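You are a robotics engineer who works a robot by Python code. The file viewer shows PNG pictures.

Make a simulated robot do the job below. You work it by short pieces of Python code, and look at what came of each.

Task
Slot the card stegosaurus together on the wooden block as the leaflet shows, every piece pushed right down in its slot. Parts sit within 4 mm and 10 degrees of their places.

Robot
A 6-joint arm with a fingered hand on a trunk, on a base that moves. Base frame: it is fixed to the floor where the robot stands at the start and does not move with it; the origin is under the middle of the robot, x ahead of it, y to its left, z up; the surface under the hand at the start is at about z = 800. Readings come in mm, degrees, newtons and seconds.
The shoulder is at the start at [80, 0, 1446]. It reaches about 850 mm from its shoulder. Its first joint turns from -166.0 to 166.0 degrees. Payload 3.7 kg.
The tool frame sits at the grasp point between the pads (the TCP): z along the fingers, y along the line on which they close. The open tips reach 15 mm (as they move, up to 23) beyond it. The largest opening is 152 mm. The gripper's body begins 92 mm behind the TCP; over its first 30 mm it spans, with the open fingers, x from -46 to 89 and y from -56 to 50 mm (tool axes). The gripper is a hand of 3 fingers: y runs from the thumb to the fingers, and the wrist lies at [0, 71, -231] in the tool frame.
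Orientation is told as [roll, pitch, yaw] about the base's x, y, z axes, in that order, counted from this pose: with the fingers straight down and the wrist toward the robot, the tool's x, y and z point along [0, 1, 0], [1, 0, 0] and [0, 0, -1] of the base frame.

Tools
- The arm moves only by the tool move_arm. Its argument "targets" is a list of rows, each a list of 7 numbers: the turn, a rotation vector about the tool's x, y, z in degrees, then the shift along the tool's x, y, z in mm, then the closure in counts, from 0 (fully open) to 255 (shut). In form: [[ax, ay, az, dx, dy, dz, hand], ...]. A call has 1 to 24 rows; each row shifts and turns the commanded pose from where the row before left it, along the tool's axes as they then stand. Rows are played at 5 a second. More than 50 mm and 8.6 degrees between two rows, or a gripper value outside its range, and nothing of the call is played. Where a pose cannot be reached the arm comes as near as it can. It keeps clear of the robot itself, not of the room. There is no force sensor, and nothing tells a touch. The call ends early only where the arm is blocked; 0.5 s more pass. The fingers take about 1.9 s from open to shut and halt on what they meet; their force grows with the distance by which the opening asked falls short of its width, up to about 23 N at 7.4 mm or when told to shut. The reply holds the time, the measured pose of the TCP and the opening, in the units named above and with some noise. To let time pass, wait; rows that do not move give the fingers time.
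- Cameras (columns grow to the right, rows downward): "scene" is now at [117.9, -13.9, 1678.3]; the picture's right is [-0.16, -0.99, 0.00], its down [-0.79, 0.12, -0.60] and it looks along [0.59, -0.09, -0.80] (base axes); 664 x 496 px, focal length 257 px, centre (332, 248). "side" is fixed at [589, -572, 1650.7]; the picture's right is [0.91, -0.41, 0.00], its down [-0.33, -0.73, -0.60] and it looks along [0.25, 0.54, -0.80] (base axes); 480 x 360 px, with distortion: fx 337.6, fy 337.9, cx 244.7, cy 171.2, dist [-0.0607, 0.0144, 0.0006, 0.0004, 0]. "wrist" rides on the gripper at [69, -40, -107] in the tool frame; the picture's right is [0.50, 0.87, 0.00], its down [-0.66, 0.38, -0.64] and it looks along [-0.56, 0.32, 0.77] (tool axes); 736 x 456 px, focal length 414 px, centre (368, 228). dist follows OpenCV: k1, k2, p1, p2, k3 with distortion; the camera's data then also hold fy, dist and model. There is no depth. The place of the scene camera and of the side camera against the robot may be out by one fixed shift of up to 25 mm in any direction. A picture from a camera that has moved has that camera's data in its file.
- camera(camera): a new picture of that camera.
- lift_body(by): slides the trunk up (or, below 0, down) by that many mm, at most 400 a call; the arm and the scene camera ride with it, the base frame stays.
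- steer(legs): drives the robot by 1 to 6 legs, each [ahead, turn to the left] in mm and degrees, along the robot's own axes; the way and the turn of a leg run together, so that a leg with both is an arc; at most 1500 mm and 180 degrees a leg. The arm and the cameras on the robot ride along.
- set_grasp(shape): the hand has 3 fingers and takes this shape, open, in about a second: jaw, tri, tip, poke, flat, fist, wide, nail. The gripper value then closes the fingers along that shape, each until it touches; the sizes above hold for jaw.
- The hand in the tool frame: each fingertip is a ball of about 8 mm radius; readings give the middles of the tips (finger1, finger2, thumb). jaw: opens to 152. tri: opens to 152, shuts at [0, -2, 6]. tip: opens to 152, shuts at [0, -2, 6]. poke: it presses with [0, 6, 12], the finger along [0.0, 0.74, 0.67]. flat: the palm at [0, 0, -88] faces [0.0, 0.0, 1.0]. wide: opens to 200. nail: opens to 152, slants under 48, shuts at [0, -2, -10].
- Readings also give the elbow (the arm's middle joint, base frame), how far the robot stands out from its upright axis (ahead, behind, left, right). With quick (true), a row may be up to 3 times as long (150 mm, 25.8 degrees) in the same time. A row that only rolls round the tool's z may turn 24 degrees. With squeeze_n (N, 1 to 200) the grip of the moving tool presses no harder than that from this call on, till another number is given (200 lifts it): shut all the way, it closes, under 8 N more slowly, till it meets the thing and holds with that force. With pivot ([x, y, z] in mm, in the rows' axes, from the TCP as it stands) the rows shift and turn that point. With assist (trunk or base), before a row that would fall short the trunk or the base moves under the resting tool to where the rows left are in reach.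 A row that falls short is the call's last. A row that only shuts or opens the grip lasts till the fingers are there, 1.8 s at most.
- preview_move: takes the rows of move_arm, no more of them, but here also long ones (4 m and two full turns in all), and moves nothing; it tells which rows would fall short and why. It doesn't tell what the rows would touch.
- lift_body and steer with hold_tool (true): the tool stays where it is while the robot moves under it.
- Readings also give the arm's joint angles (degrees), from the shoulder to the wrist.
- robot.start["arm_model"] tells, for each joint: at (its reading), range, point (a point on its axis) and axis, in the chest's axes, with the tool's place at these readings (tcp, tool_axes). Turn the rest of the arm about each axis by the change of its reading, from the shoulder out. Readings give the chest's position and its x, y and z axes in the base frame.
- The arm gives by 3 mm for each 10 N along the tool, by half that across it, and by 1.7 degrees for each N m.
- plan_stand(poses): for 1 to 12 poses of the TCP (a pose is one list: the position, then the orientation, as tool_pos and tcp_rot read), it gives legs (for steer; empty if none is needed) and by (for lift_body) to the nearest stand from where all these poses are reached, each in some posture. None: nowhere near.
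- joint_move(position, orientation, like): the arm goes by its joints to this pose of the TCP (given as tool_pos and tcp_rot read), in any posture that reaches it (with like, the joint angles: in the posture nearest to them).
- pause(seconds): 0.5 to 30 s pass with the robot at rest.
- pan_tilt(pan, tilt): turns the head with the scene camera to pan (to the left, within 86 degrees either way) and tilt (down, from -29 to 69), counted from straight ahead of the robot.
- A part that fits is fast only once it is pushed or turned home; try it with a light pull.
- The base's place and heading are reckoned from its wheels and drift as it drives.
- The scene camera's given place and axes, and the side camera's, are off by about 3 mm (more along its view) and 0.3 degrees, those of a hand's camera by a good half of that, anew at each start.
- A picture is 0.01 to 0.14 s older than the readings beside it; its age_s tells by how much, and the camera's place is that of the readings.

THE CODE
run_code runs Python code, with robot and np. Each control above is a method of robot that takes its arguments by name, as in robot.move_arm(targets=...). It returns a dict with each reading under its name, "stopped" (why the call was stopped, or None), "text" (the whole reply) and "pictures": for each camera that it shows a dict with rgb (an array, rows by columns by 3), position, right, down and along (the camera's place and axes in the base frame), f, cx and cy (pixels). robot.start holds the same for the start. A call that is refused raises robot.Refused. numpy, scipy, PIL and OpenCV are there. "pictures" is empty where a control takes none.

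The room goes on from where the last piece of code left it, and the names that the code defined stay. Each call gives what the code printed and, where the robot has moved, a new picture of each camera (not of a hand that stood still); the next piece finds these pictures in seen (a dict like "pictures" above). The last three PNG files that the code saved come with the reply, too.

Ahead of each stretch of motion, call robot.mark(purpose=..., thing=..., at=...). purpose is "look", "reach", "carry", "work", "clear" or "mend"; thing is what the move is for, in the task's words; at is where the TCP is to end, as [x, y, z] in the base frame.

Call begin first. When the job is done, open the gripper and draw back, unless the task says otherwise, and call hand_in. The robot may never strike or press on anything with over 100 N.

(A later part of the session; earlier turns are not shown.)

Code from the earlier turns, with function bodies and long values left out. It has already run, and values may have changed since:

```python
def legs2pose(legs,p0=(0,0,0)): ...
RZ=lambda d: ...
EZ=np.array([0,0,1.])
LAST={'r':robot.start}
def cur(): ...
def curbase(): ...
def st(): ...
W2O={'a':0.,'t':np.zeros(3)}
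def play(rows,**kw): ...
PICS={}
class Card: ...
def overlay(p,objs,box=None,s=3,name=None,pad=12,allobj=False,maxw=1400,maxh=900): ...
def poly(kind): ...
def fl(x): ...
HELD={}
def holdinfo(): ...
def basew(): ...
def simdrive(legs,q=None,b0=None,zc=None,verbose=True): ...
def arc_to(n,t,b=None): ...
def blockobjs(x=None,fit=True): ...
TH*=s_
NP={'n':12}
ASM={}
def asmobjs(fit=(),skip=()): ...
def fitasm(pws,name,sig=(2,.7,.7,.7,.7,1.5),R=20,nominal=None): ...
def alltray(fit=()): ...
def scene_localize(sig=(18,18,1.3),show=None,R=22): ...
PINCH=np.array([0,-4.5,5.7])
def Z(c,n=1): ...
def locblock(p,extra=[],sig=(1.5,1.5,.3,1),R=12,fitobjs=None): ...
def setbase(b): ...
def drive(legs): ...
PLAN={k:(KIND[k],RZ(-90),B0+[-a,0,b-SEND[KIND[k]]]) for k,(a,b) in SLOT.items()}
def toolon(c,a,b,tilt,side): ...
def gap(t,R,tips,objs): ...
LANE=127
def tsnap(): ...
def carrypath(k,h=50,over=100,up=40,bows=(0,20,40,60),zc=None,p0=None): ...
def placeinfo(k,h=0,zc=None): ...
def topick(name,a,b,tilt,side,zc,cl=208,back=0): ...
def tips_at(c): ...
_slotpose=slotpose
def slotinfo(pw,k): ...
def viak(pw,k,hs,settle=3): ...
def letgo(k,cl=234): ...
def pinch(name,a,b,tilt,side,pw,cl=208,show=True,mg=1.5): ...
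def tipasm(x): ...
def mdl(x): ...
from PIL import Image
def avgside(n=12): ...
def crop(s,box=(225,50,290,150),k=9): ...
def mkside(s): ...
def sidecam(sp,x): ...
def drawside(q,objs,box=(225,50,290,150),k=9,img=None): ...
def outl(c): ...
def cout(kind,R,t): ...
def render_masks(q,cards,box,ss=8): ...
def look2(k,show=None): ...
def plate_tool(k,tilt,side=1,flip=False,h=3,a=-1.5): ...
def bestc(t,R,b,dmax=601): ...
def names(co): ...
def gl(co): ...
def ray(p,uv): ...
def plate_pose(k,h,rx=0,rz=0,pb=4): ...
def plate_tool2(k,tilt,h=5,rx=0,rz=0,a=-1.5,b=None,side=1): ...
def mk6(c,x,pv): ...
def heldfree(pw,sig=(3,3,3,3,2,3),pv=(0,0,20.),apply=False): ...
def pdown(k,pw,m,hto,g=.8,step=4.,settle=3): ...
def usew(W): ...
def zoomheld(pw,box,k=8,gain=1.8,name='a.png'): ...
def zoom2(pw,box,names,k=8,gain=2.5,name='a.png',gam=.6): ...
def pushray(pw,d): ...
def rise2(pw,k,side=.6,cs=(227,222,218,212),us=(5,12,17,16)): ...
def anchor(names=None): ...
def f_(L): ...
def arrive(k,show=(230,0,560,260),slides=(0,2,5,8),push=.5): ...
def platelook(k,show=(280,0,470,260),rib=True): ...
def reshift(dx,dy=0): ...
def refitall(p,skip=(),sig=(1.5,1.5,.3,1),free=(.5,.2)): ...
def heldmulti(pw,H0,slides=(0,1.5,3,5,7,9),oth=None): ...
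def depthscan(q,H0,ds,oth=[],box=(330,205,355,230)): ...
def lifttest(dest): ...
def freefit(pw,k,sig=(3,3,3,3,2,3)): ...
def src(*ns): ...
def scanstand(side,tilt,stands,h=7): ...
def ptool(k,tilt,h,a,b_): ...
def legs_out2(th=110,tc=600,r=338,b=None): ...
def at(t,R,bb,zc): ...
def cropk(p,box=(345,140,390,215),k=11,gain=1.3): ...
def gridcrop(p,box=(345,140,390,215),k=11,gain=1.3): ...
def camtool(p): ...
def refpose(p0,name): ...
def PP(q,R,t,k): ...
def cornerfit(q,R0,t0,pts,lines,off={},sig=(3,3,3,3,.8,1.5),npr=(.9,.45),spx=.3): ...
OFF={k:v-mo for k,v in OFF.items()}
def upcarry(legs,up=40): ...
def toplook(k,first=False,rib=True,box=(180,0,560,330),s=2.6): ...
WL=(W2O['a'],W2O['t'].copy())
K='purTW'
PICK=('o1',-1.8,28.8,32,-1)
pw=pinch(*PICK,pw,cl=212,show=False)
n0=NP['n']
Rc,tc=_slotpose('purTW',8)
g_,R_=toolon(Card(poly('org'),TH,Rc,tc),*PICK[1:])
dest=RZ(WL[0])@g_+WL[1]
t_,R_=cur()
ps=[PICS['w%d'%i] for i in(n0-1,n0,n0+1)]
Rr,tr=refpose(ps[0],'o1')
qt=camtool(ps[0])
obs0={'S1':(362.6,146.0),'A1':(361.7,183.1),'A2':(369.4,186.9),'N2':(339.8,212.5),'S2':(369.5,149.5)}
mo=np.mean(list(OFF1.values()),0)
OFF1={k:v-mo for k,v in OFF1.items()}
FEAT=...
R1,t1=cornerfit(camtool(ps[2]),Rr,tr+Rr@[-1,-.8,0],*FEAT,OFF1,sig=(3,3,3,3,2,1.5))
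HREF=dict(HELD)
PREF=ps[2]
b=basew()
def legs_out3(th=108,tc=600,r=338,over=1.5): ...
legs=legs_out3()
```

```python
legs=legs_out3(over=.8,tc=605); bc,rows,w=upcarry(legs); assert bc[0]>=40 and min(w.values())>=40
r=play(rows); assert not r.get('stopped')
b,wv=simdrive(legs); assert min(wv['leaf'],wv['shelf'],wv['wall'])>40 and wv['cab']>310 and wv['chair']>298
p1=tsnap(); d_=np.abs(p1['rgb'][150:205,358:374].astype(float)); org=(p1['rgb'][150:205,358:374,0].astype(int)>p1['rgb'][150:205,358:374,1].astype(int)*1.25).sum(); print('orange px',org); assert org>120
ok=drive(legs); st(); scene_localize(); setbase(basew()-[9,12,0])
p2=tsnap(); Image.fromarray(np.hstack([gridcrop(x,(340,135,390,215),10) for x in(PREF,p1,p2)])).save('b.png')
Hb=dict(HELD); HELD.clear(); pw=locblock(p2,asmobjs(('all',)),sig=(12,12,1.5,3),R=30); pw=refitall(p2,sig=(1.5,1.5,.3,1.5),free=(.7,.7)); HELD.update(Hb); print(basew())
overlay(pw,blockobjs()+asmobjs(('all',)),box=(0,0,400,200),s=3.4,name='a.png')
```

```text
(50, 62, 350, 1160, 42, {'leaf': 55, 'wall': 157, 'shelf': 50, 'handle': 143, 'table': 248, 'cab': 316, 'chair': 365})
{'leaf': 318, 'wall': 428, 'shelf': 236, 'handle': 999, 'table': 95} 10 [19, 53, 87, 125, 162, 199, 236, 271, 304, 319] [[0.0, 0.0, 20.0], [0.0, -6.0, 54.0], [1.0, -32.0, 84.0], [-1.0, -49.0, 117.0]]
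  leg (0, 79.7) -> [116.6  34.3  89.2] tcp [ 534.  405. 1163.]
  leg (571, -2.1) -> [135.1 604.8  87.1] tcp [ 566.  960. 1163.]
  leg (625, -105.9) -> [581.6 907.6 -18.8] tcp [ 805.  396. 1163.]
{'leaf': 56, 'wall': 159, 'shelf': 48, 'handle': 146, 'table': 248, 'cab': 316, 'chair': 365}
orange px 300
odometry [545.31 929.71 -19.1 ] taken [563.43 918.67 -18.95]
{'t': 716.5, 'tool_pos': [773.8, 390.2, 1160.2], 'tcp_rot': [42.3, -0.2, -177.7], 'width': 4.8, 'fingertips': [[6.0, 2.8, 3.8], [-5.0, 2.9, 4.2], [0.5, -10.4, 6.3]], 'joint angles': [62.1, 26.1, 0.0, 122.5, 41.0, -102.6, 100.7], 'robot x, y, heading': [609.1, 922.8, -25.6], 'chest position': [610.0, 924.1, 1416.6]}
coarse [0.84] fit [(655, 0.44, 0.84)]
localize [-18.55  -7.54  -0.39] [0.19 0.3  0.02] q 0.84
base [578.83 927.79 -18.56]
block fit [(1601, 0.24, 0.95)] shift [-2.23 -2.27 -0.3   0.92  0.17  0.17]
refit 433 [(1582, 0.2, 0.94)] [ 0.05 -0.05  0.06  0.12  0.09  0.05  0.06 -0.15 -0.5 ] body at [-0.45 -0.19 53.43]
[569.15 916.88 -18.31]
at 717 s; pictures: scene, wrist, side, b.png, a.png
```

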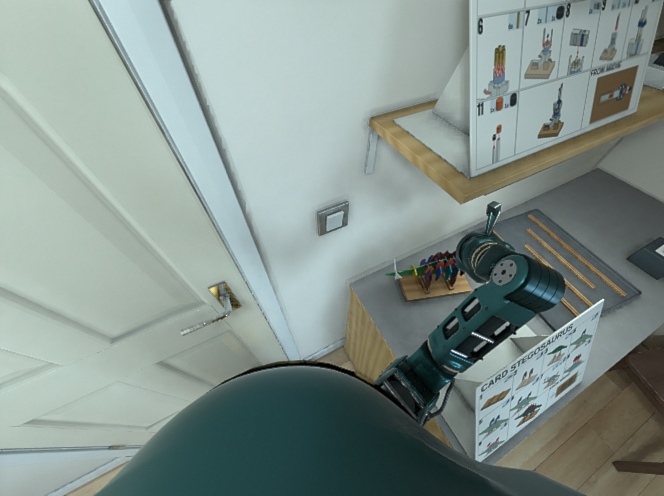

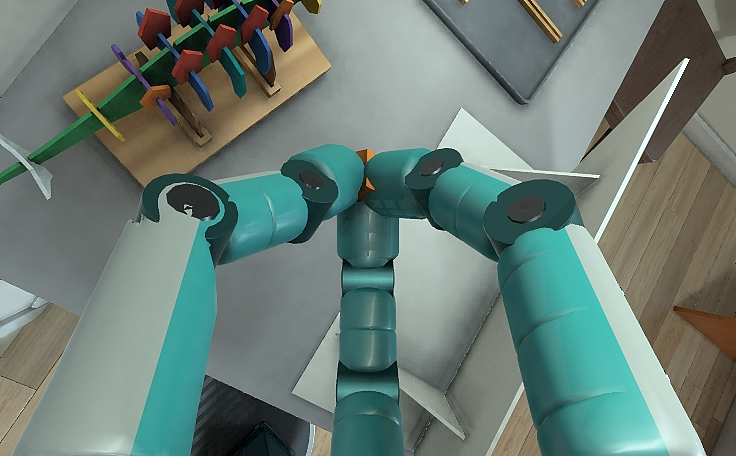

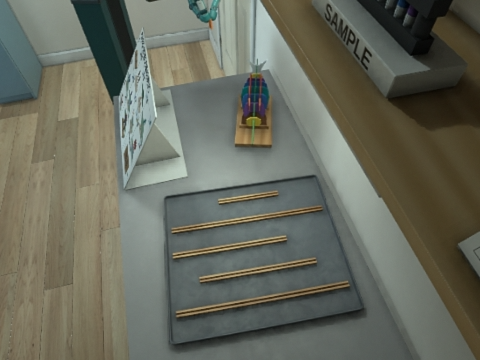

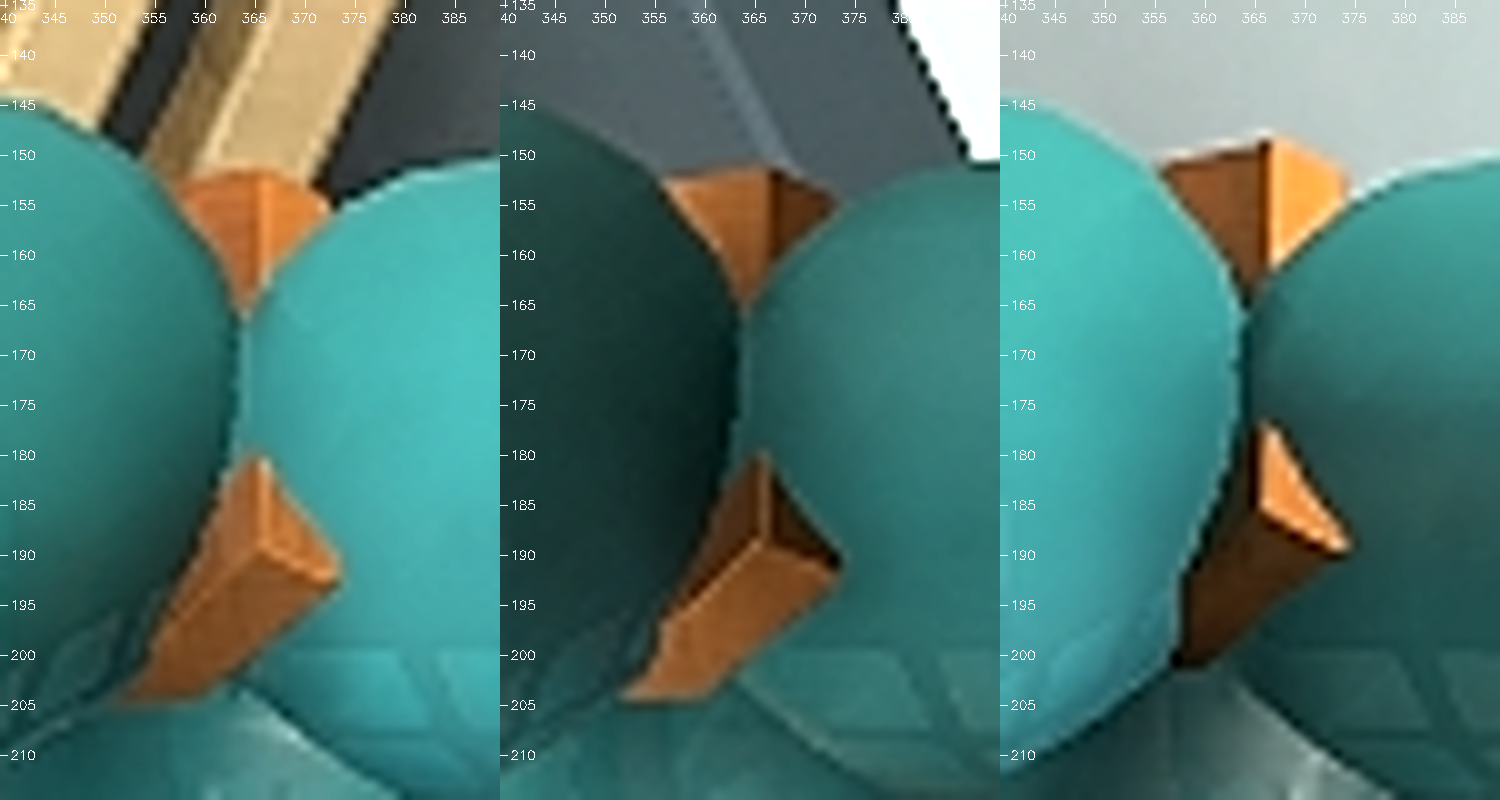

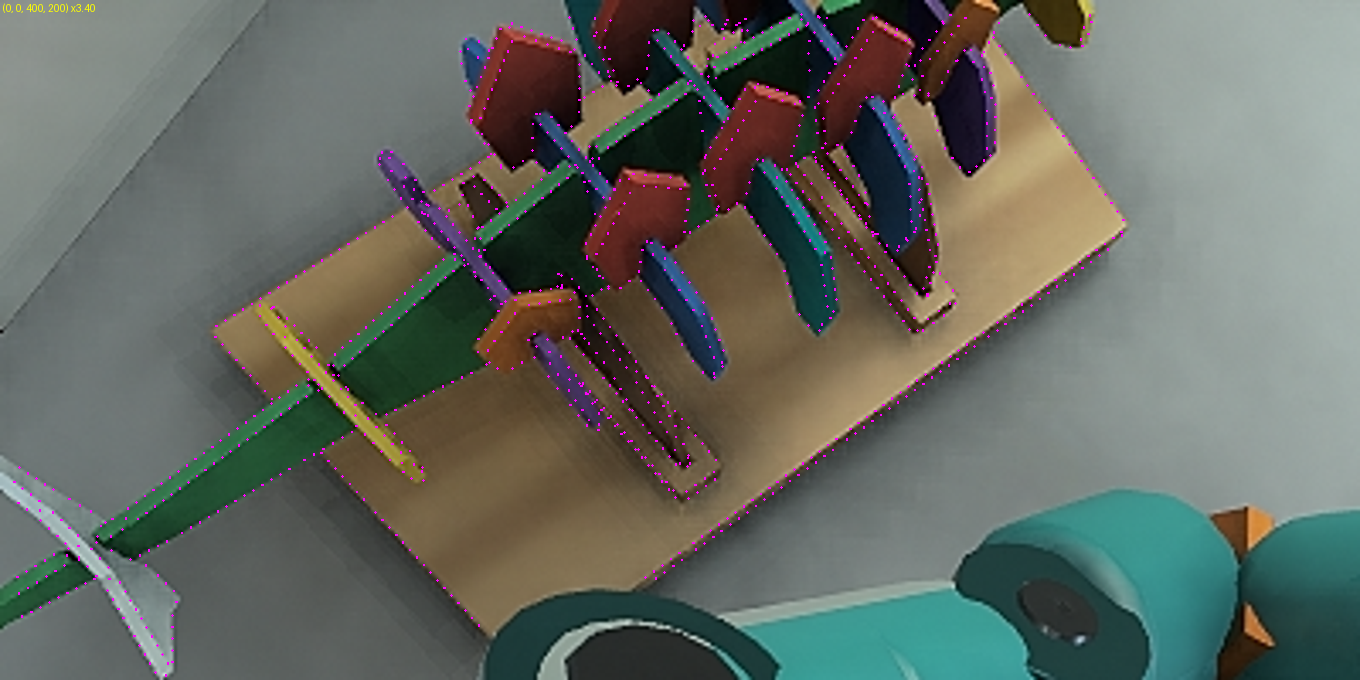

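```python
fitasm([pw],'purT',sig=(1,1,3,.3,.3,.3),R=6); fitasm([pw],'purTF',sig=(1.5,1.5,3,.5,.5,1),R=6)
FEAT=({'S1':(366.4,148.1),'A1':(365.6,185.4),'A2':(374.0,189.2)},[(('A2','N2'),(362.8,199.0)),(('S1','B1'),(355.4,150.9))])
R1,t1=cornerfit(camtool(p2),HREF['R'],HREF['t'],*FEAT,OFF1,sig=(2,3,2,3,1,1.2)); HELD.update(R=R1,t=t1); print(holdinfo())
zoom2(pw,(340,135,390,215),[],k=10,gain=1.3,name='b.png',gam=.6)
for h in(6,7.5,9,40,85): placeinfo(K,h)
res=carrypath(K,h=40,over=85,up=0,bows=(0,10))
```

```text
coarse [0.94] fit [(103, 0.12, 0.94)]
purT change [ 0.07 -0.42  0.44  0.07 -0.18  0.06] sd [0.13 0.41 0.14 0.27 0.1  0.29] -> at [59.53 -0.49 67.32] rot [ 0.17 -0.42 -0.42] off [ 0.13 -0.69  0.92]
coarse [0.93] fit [(45, 0.11, 1.0)]
purTF change [-0.07 -0.12 -0.32  0.07 -0.25 -0.04] sd [0.35 0.56 0.62 0.24 0.24 0.9 ] -> at [59.49 15.58 98.2 ] rot [ 2.1  -0.09 -1.97] off [ 0.09 -0.62  0.9 ]
x [-0.82 -0.39  0.32  0.98  0.26  0.11] sd [0.51 0.33 0.78 0.09 0.27 0.86] slot sd [0.21 0.39 0.87] res [-0.  -0.1  1.   0.4 -1.  -0.3 -0.   0.1 -0.1]
pinch in card [-1.38  0.83 29.13], normal in tool [-0.024, -1.0, 0.0], tilt 32.1
h 6 reach 530 [ 35.  29.   0.  73.   2. -51. 134.] {'leaf': 155, 'wall': 41, 'shelf': 172, 'handle': 170, 'table': 187} open {'body': -1.1, 'purT': 4.0, 'blueTF': 10.7, 'blueTW': 2.6, 'purTF': 10.2} shut {'body': 3.6, 'purT': 4.3, 'blueTW': 5.4}
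h 7.5 reach 529 [ 35.  29.   0.  73.   2. -51. 134.] {'leaf': 155, 'wall': 41, 'shelf': 170, 'handle': 170, 'table': 188} open {'body': 0.2, 'purT': 4.8, 'blueTF': 11.1, 'blueTW': 3.0, 'purTF': 10.6} shut {'body': 4.8, 'purT': 5.8, 'blueTW': 5.7}
h 9 reach 528 [ 35.  29.   0.  73.   2. -52. 134.] {'leaf': 155, 'wall': 41, 'shelf': 169, 'handle': 170, 'table': 190} open {'body': 1.5, 'purT': 5.7, 'blueTF': 11.6, 'blueTW': 3.5, 'purTF': 11.0} shut {'body': 6.0, 'purT': 7.2, 'blueTW': 5.9}
h 40 reach 513 [ 35.  30.   0.  79.   2. -58. 134.] {'leaf': 155, 'wall': 42, 'shelf': 138, 'handle': 169, 'table': 221} open {} shut {}
h 85 reach 495 [ 35.  32.   0.  85.   2. -66. 134.] {'leaf': 156, 'wall': 42, 'shelf': 93, 'handle': 168, 'table': 262} open {} shut {}
0 {'leaf': 73, 'wall': 42, 'shelf': 42, 'handle': 168, 'table': 221, 'model': 19, 'held': 33, 'd': 513} 8
10 {'leaf': 73, 'wall': 42, 'shelf': 34, 'handle': 168, 'table': 221, 'model': 19, 'held': 35, 'd': 513} 8
at 717 s; pictures: b.png
```

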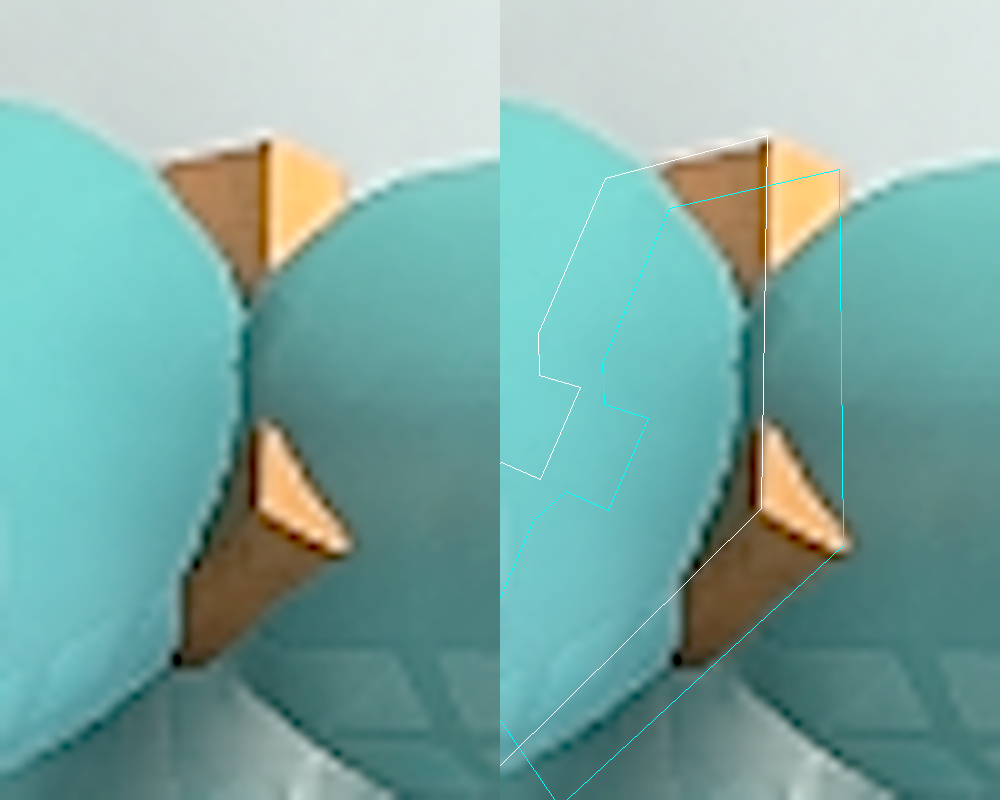

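```python
rows=res[0][2]; r=play(rows+Z(253,2)); assert not r.get('stopped')
pw,m,r=toplook(K,True,box=(220,0,600,330))
```

```text
block fit [(1408, 0.38, 0.9)] shift [ 1.73 -1.31 -0.12  0.09  0.07  0.03]
refit 181 [(1431, 0.36, 0.92)] [-0.09 -0.15 -0.09 -0.04  0.11  0.12  0.16  0.29  0.34] body at [-0.28  0.2  53.43]
coarse [0.77, 0.75] fit [(3, 0.07, 0.6)]
purT change [ 0.02  0.   -0.3   0.   -0.    0.  ] sd [0.39 0.7  0.47 0.4  0.15 0.2 ] -> at [59.69 -0.19 67.32] rot [ 0.19 -0.08 -0.72] off [ 0.29 -0.39  0.92]
purTW at slot (along,across,height) [-0.85 -2.19 39.7 ] rot [0.44 0.23 0.52]
tool in odometry [917.5, 346.4, 992.8] [[6.0, 2.8, 3.8], [-5.0, 2.9, 4.2], [0.5, -10.4, 6.3]] [-69.94  88.84   1.09]
at 719 s; pictures: scene, wrist, side, a.png, b.png
```

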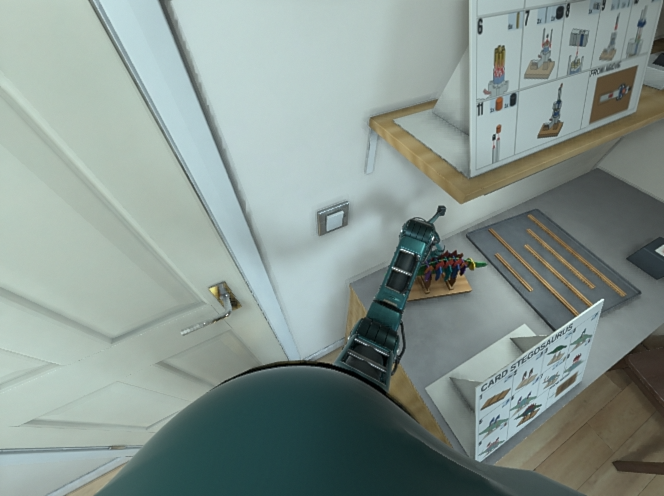

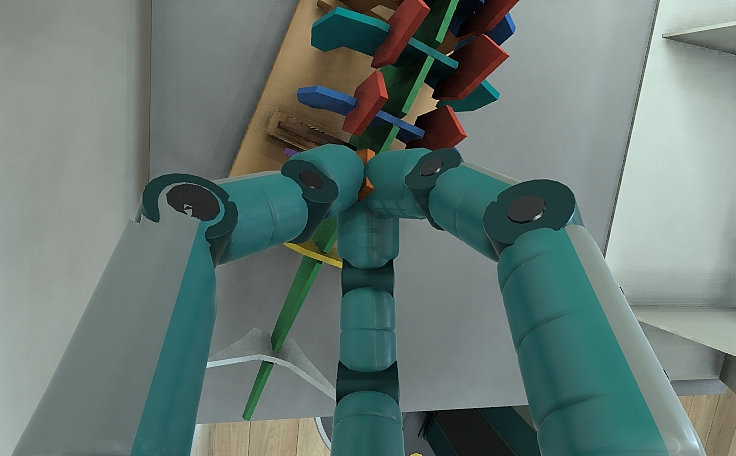

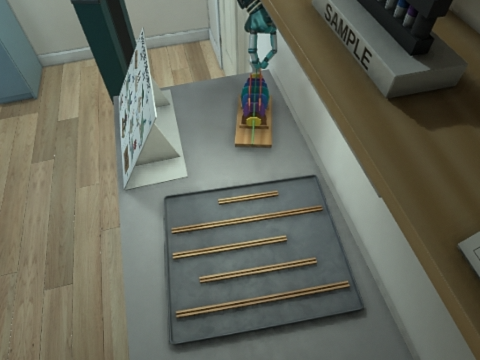

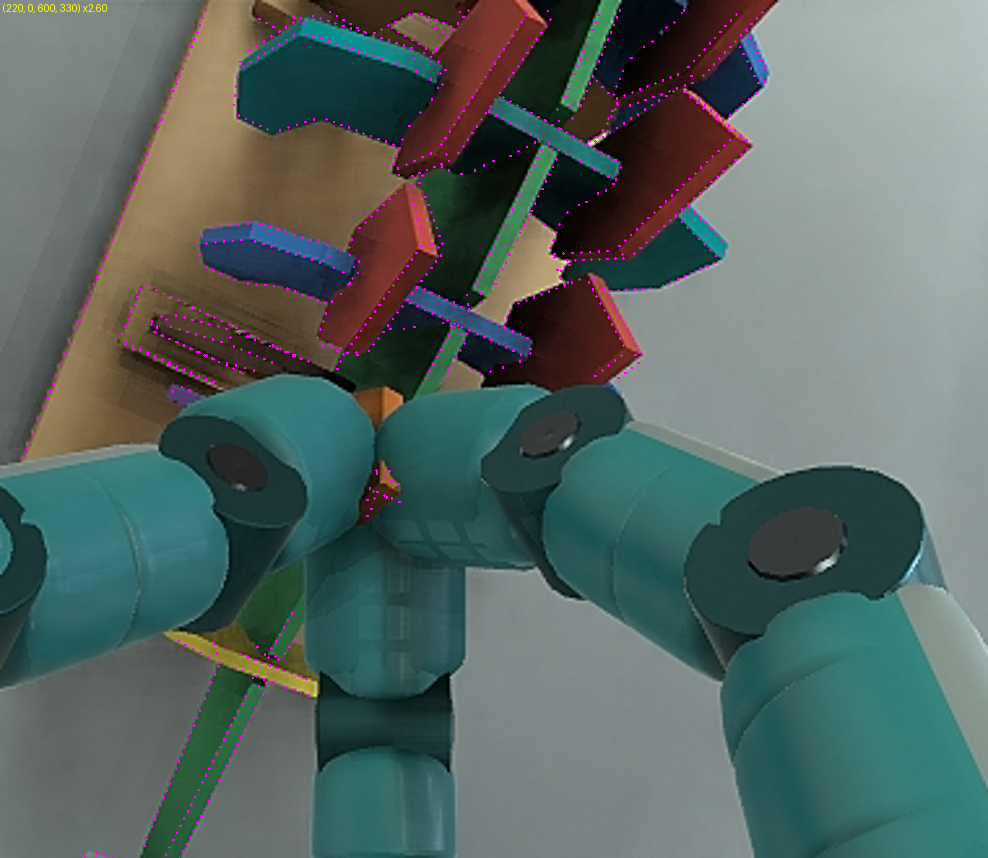

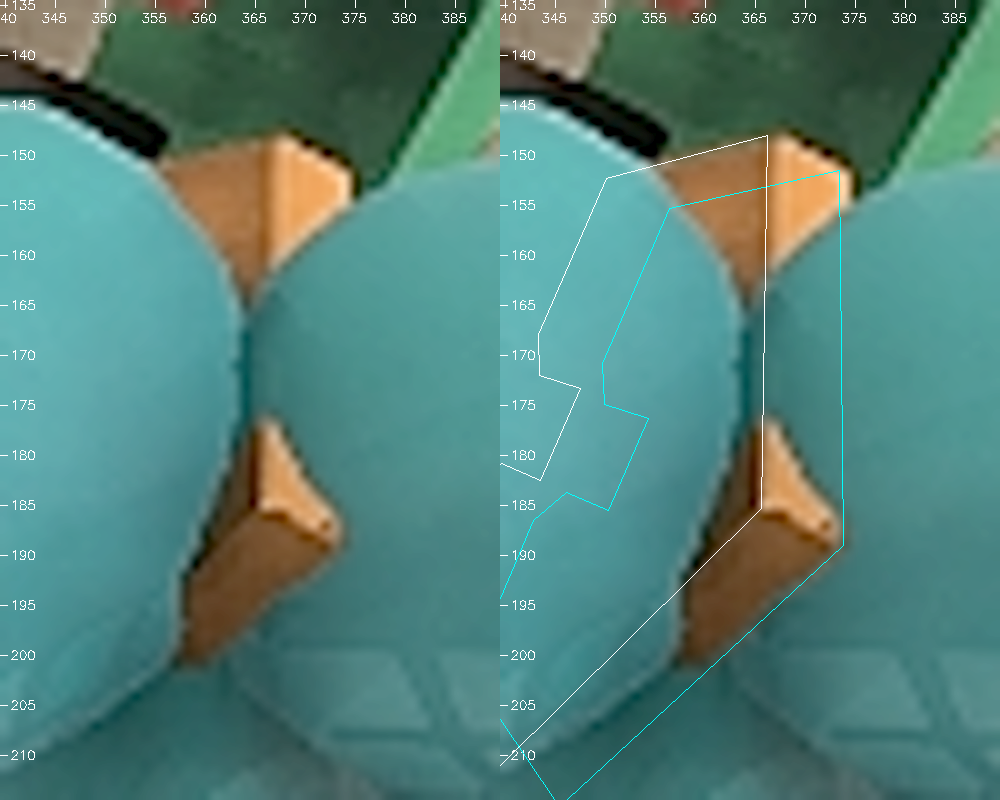

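```python
def loc2(p,names=('body','blueT','teal','yelT','spk','purT','legT','blueH'),sig=(2,2,.4,1.5)):
    Hb=dict(HELD); HELD.clear(); pw=locblock(p,asmobjs(names),sig=sig,R=8); HELD.update(Hb); return pw
def toplook2(k,box=(220,0,600,330)):
    p=tsnap(); pw=loc2(p); LAST['pw']=pw; m,r=slotinfo(pw,k); print(LAST['r']['tool_pos'],LAST['r']['fingertips'])
    overlay(pw,blockobjs()+asmobjs(('all',)),box=box,s=2.6,name='a.png')
    zoom2(pw,(270,125,400,215),['purT'],k=5,gain=1.4,name='b.png',gam=.7); return pw,m,r
ASM['purT']=(ASM['purT'][0],ASM['purT'][1]@RZ(.3),ASM['purT'][2])
pw=loc2(LAST['wrist']); m,r=slotinfo(pw,K)
for k in('blueTW','blueTF','tealW','tealF'): fitasm([pw],k,sig=(1.5,1.5,2,.3,.3,.3),R=5)
viak(pw,K,[32,21]); pw,m,r=toplook2(K)
```

```text
block fit [(1075, 0.27, 0.93)] shift [ 0.14 -0.04  0.11 -0.05  0.04  0.01]
purTW at slot (along,across,height) [-0.75 -2.45 39.77] rot [0.57 0.22 0.11]
coarse [0.95] fit [(111, 0.14, 1.0)]
blueTW change [ 0.11  1.93 -0.29 -0.71 -0.04  0.15] sd [0.1  0.2  0.2  0.14 0.07 0.28] -> at [ 30.82 -16.36 108.72] rot [-0.16 -0.35  3.27] off [ 1.22 -0.56  0.72]
coarse [0.95] fit [(70, 0.08, 0.99)]
blueTF change [ 0.13  0.07 -1.21 -0.48  0.03  0.15] sd [0.18 0.16 0.55 0.12 0.16 0.28] -> at [ 29.44  15.61 107.58] rot [-0.29 -0.36  1.93] off [-0.16 -0.59 -0.42]
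coarse [0.91] fit [(110, 0.13, 0.99)]
tealW change [ 0.29  1.52 -0.39  0.07  0.43  0.04] sd [0.1  0.19 0.23 0.12 0.07 0.28] -> at [  0.54 -16.17 112.76] rot [-0.09  0.27  3.5 ] off [ 0.84 -0.37  0.96]
coarse [0.94] fit [(145, 0.15, 0.98)]
tealF change [-0.06  0.06 -0.37 -0.    0.56  0.14] sd [0.16 0.21 0.24 0.12 0.11 0.27] -> at [ -0.33  16.01 111.38] rot [-0.22 -0.36  2.44] off [-0.03 -0.19 -0.42]
block fit [(1082, 0.3, 0.91)] shift [-1.87  0.72  0.07 -2.08 -0.09  0.01]
purTW at slot (along,across,height) [ 0.26 -0.26 21.42] rot [ 0.01 -0.28  0.15]
[918.0, 344.6, 973.2] [[6.0, 2.8, 3.8], [-5.0, 2.9, 4.2], [0.5, -10.4, 6.3]]
at 720 s; pictures: scene, wrist, side, a.png, b.png
```

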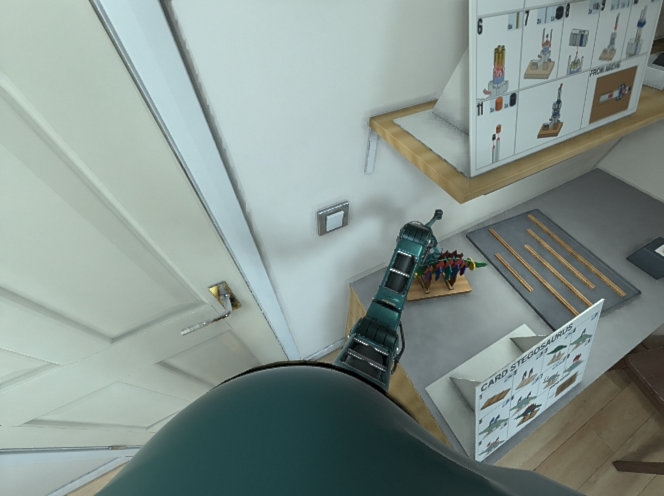

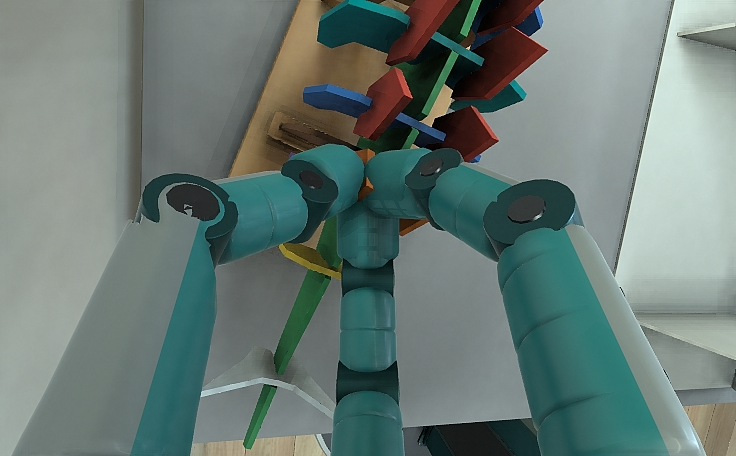

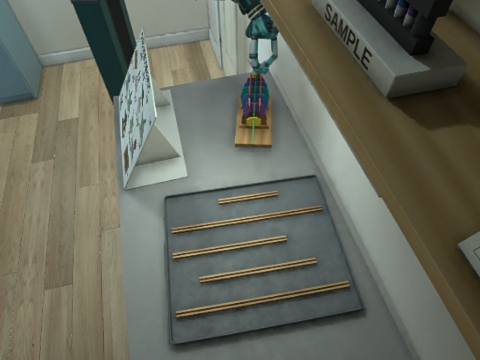

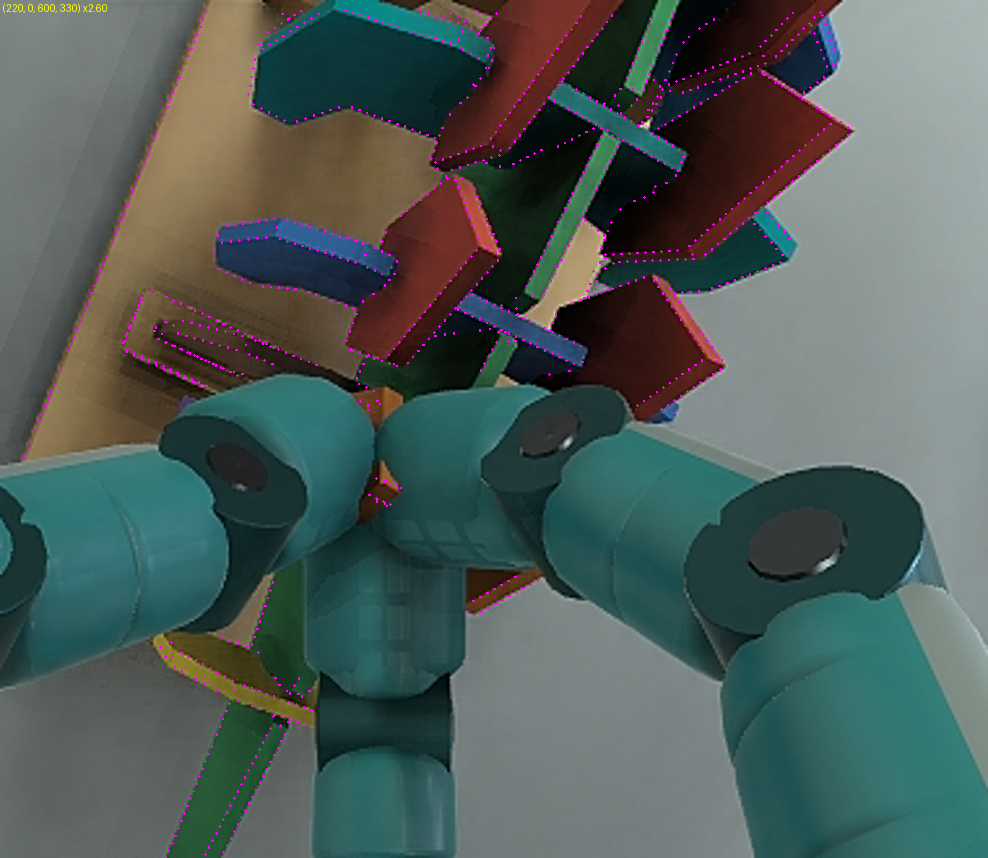

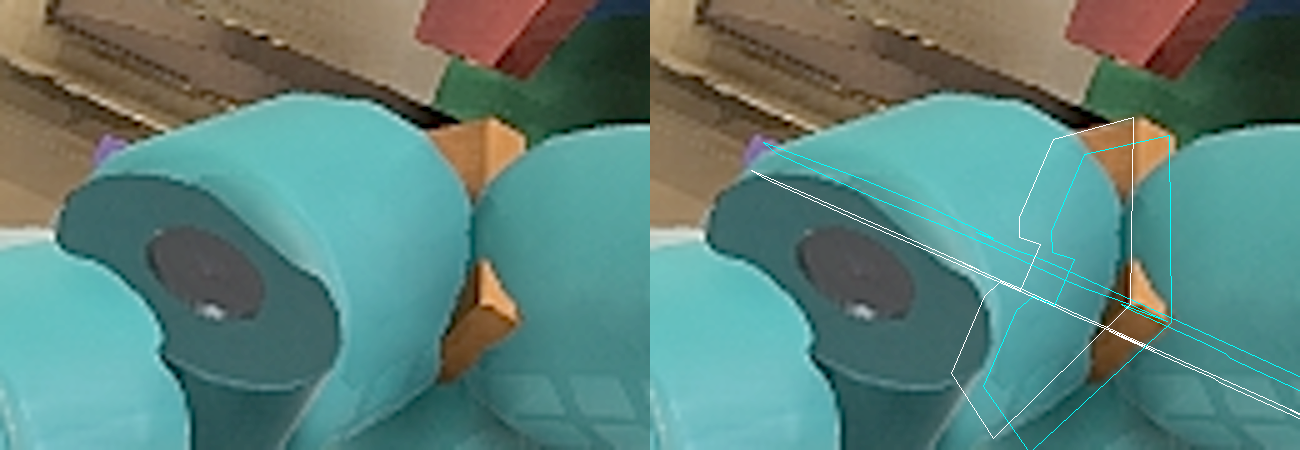

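```python
m2=m-np.array([0,.25,0]); pdown(K,pw,m2,13.0,g=.7); pw,m,r=toplook2(K)
```

```text
block fit [(1055, 0.28, 0.9)] shift [ 1.12  0.33 -0.08  0.89  0.01  0.01]
purTW at slot (along,across,height) [-0.22 -0.43 12.86] rot [ 0.05 -0.23  0.17]
[918.2, 345.5, 965.9] [[6.0, 2.8, 3.8], [-5.0, 2.9, 4.2], [0.5, -10.4, 6.3]]
at 721 s; pictures: scene, wrist, side, a.png, b.png
```

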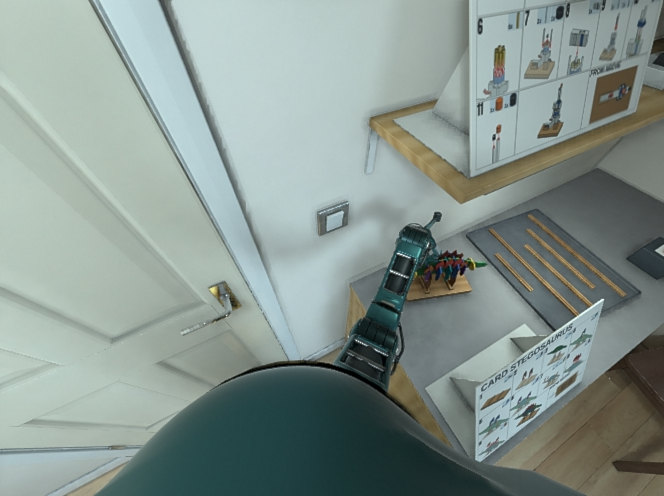

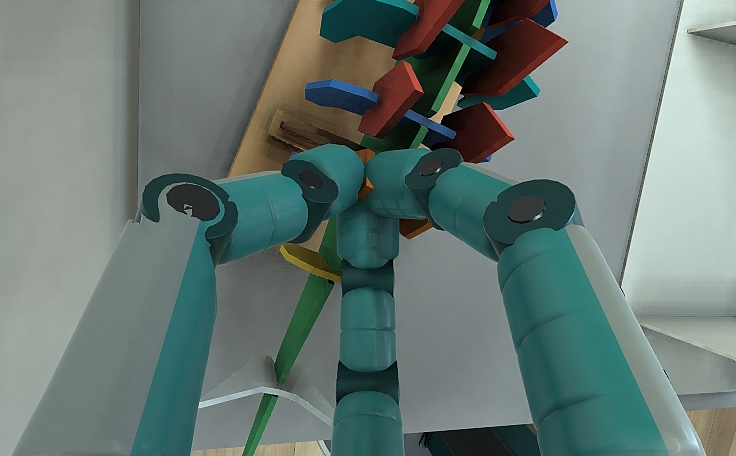

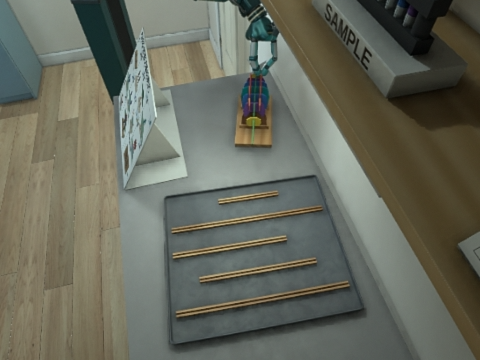

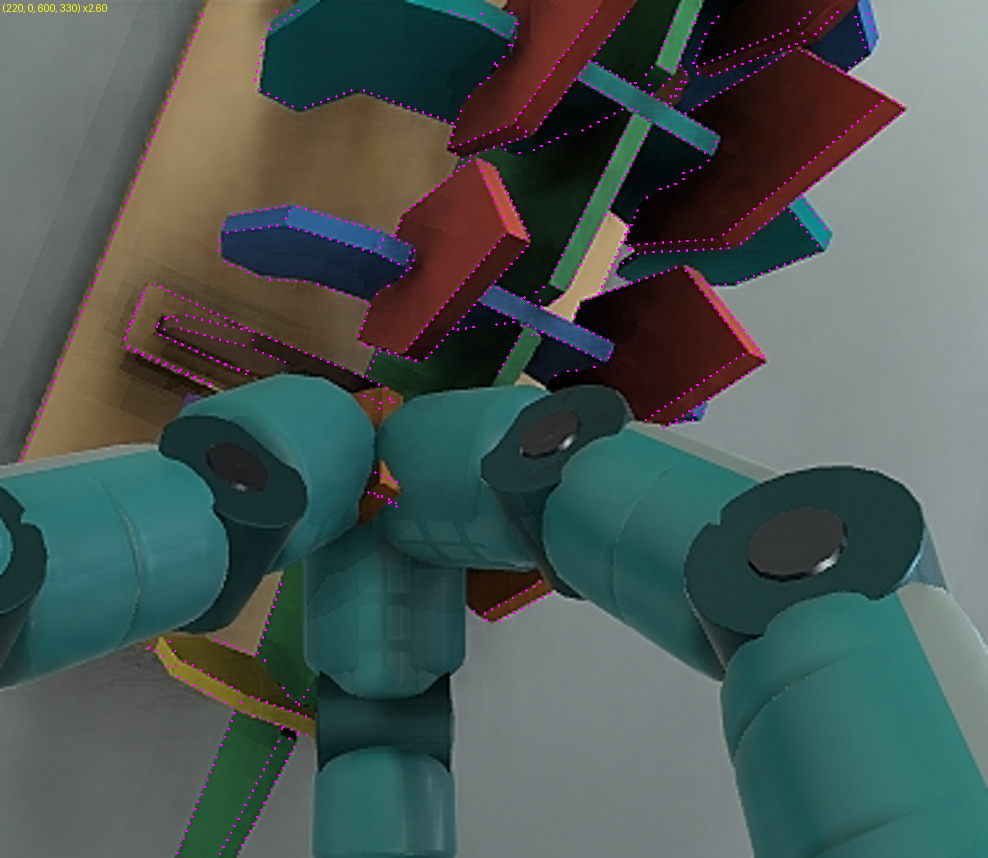

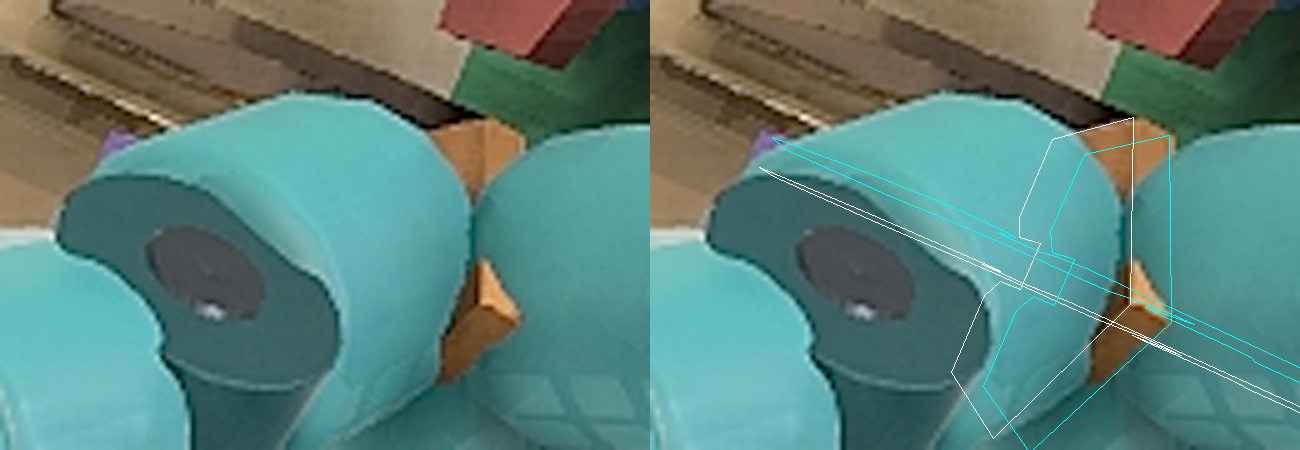

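```python
m2=m-np.array([0,.45,0]); pdown(K,pw,m2,7.7,g=.85,step=2.5); pw,m,r=toplook2(K)
t0,R0=pw['tool']; print({a:v for a,v in gap(t0,R0,tips_at(231),asmobjs()).items() if v<6},{a:v for a,v in gap(t0,R0,LAST['r']['fingertips'],asmobjs()).items() if v<6})
```

```text
block fit [(1058, 0.3, 0.92)] shift [ 0.3   0.7  -0.01 -0.36 -0.07 -0.04]
purTW at slot (along,across,height) [0.48 1.09 8.03] rot [ 0.07 -0.3   0.19]
[919.8, 343.9, 960.6] [[6.0, 2.8, 3.8], [-5.0, 2.9, 4.2], [0.5, -10.4, 6.3]]
{'body': 0.8, 'purT': 4.7, 'blueTW': 2.2} {'body': 5.7, 'blueTW': 4.9}
at 722 s; pictures: scene, wrist, side, a.png, b.png
```

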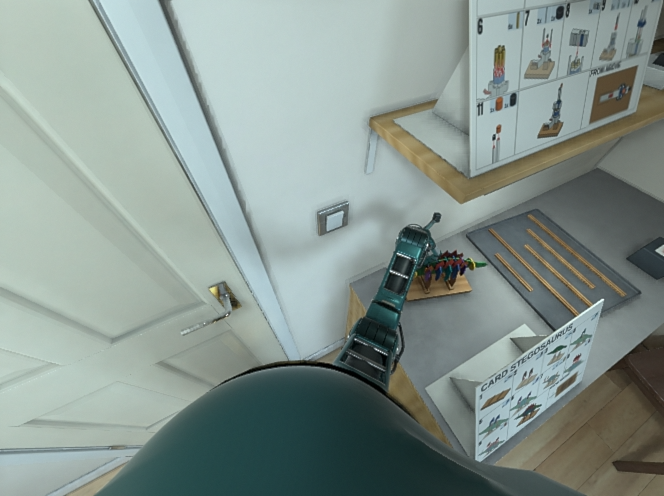

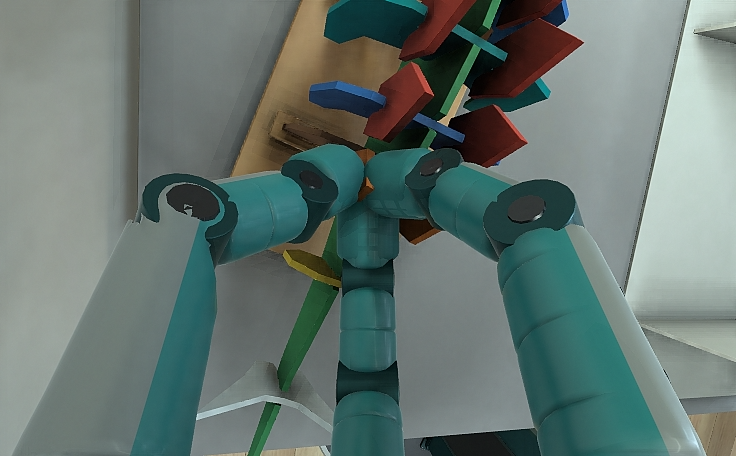

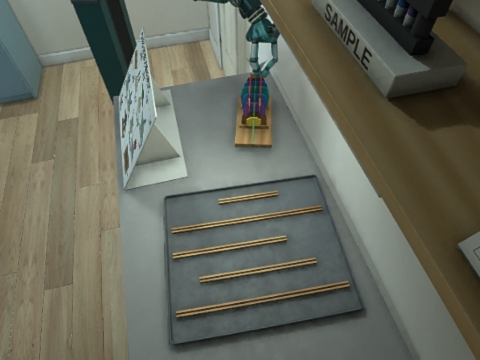

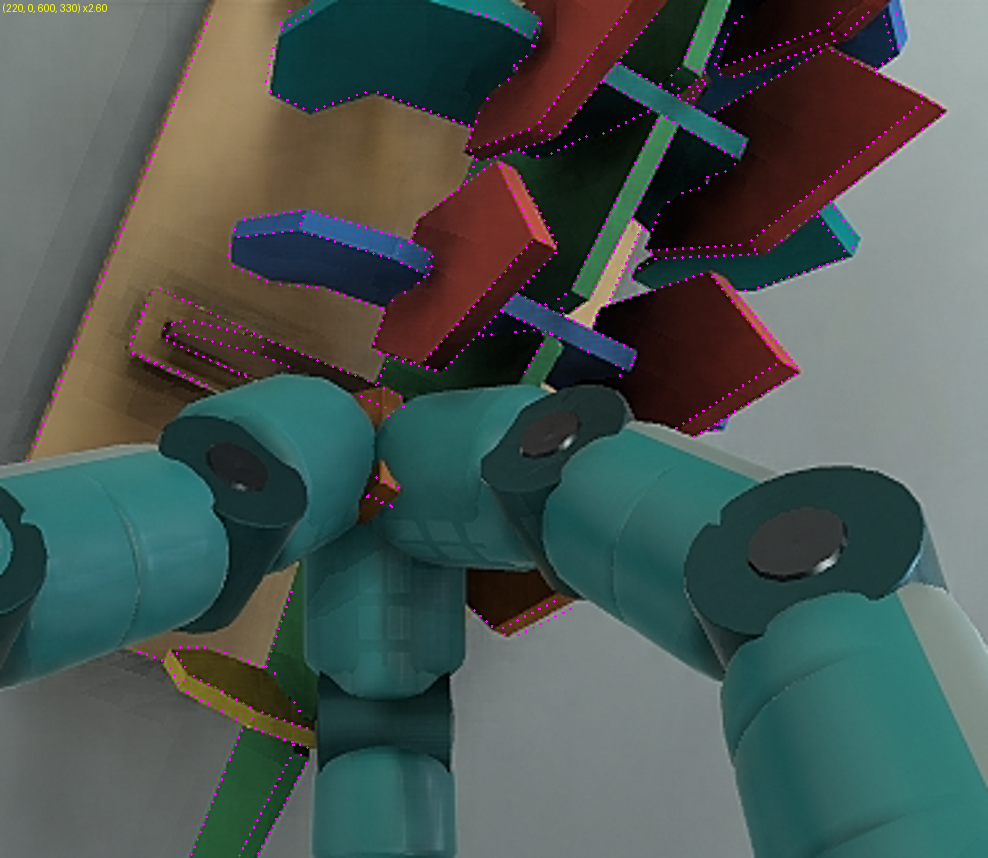

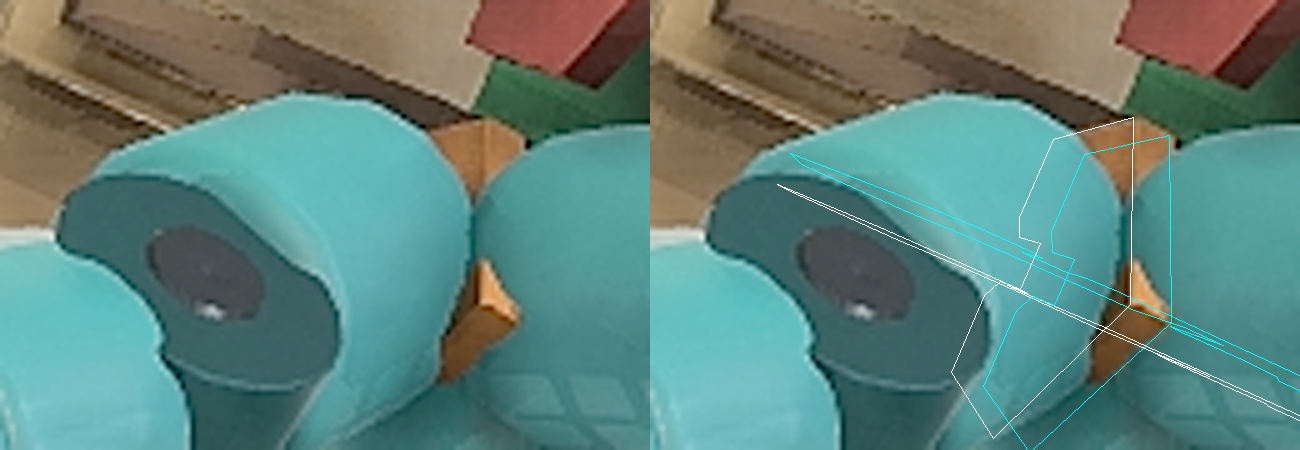

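```python
letgo(K,cl=231)
p=tsnap(); pw=loc2(p); LAST['pw']=pw
zoom2(pw,(310,125,410,225),[K,'purT'],k=7,gain=1.4,name='b.png',gam=.7)
c=freefit(pw,K)
t0,R0=pw['tool']; print({a:v for a,v in gap(t0,R0,LAST['r']['fingertips'],asmobjs()).items() if v<6})
overlay(pw,blockobjs()+asmobjs(('all',)),box=(220,0,600,330),s=2.6,name='a.png')
```

```text
open [[13.8, 7.1, 6.5], [-12.7, 6.8, 5.9], [-0.1, -14.9, 5.4]]
block fit [(1001, 0.32, 0.89)] shift [ 0.07 -0.01  0.02 -0.18 -0.13  0.06]
purTW [(139, 0.19, 0.9)] at slot [0.45 0.15 1.  ] rot [-1.11 -0.41 -0.57] sd [0.07 0.13 0.57]
{'body': 1.3, 'purT': 4.9, 'blueTW': 1.6, 'purTW': -0.0}
at 724 s; pictures: scene, wrist, side, b.png, a.png
```

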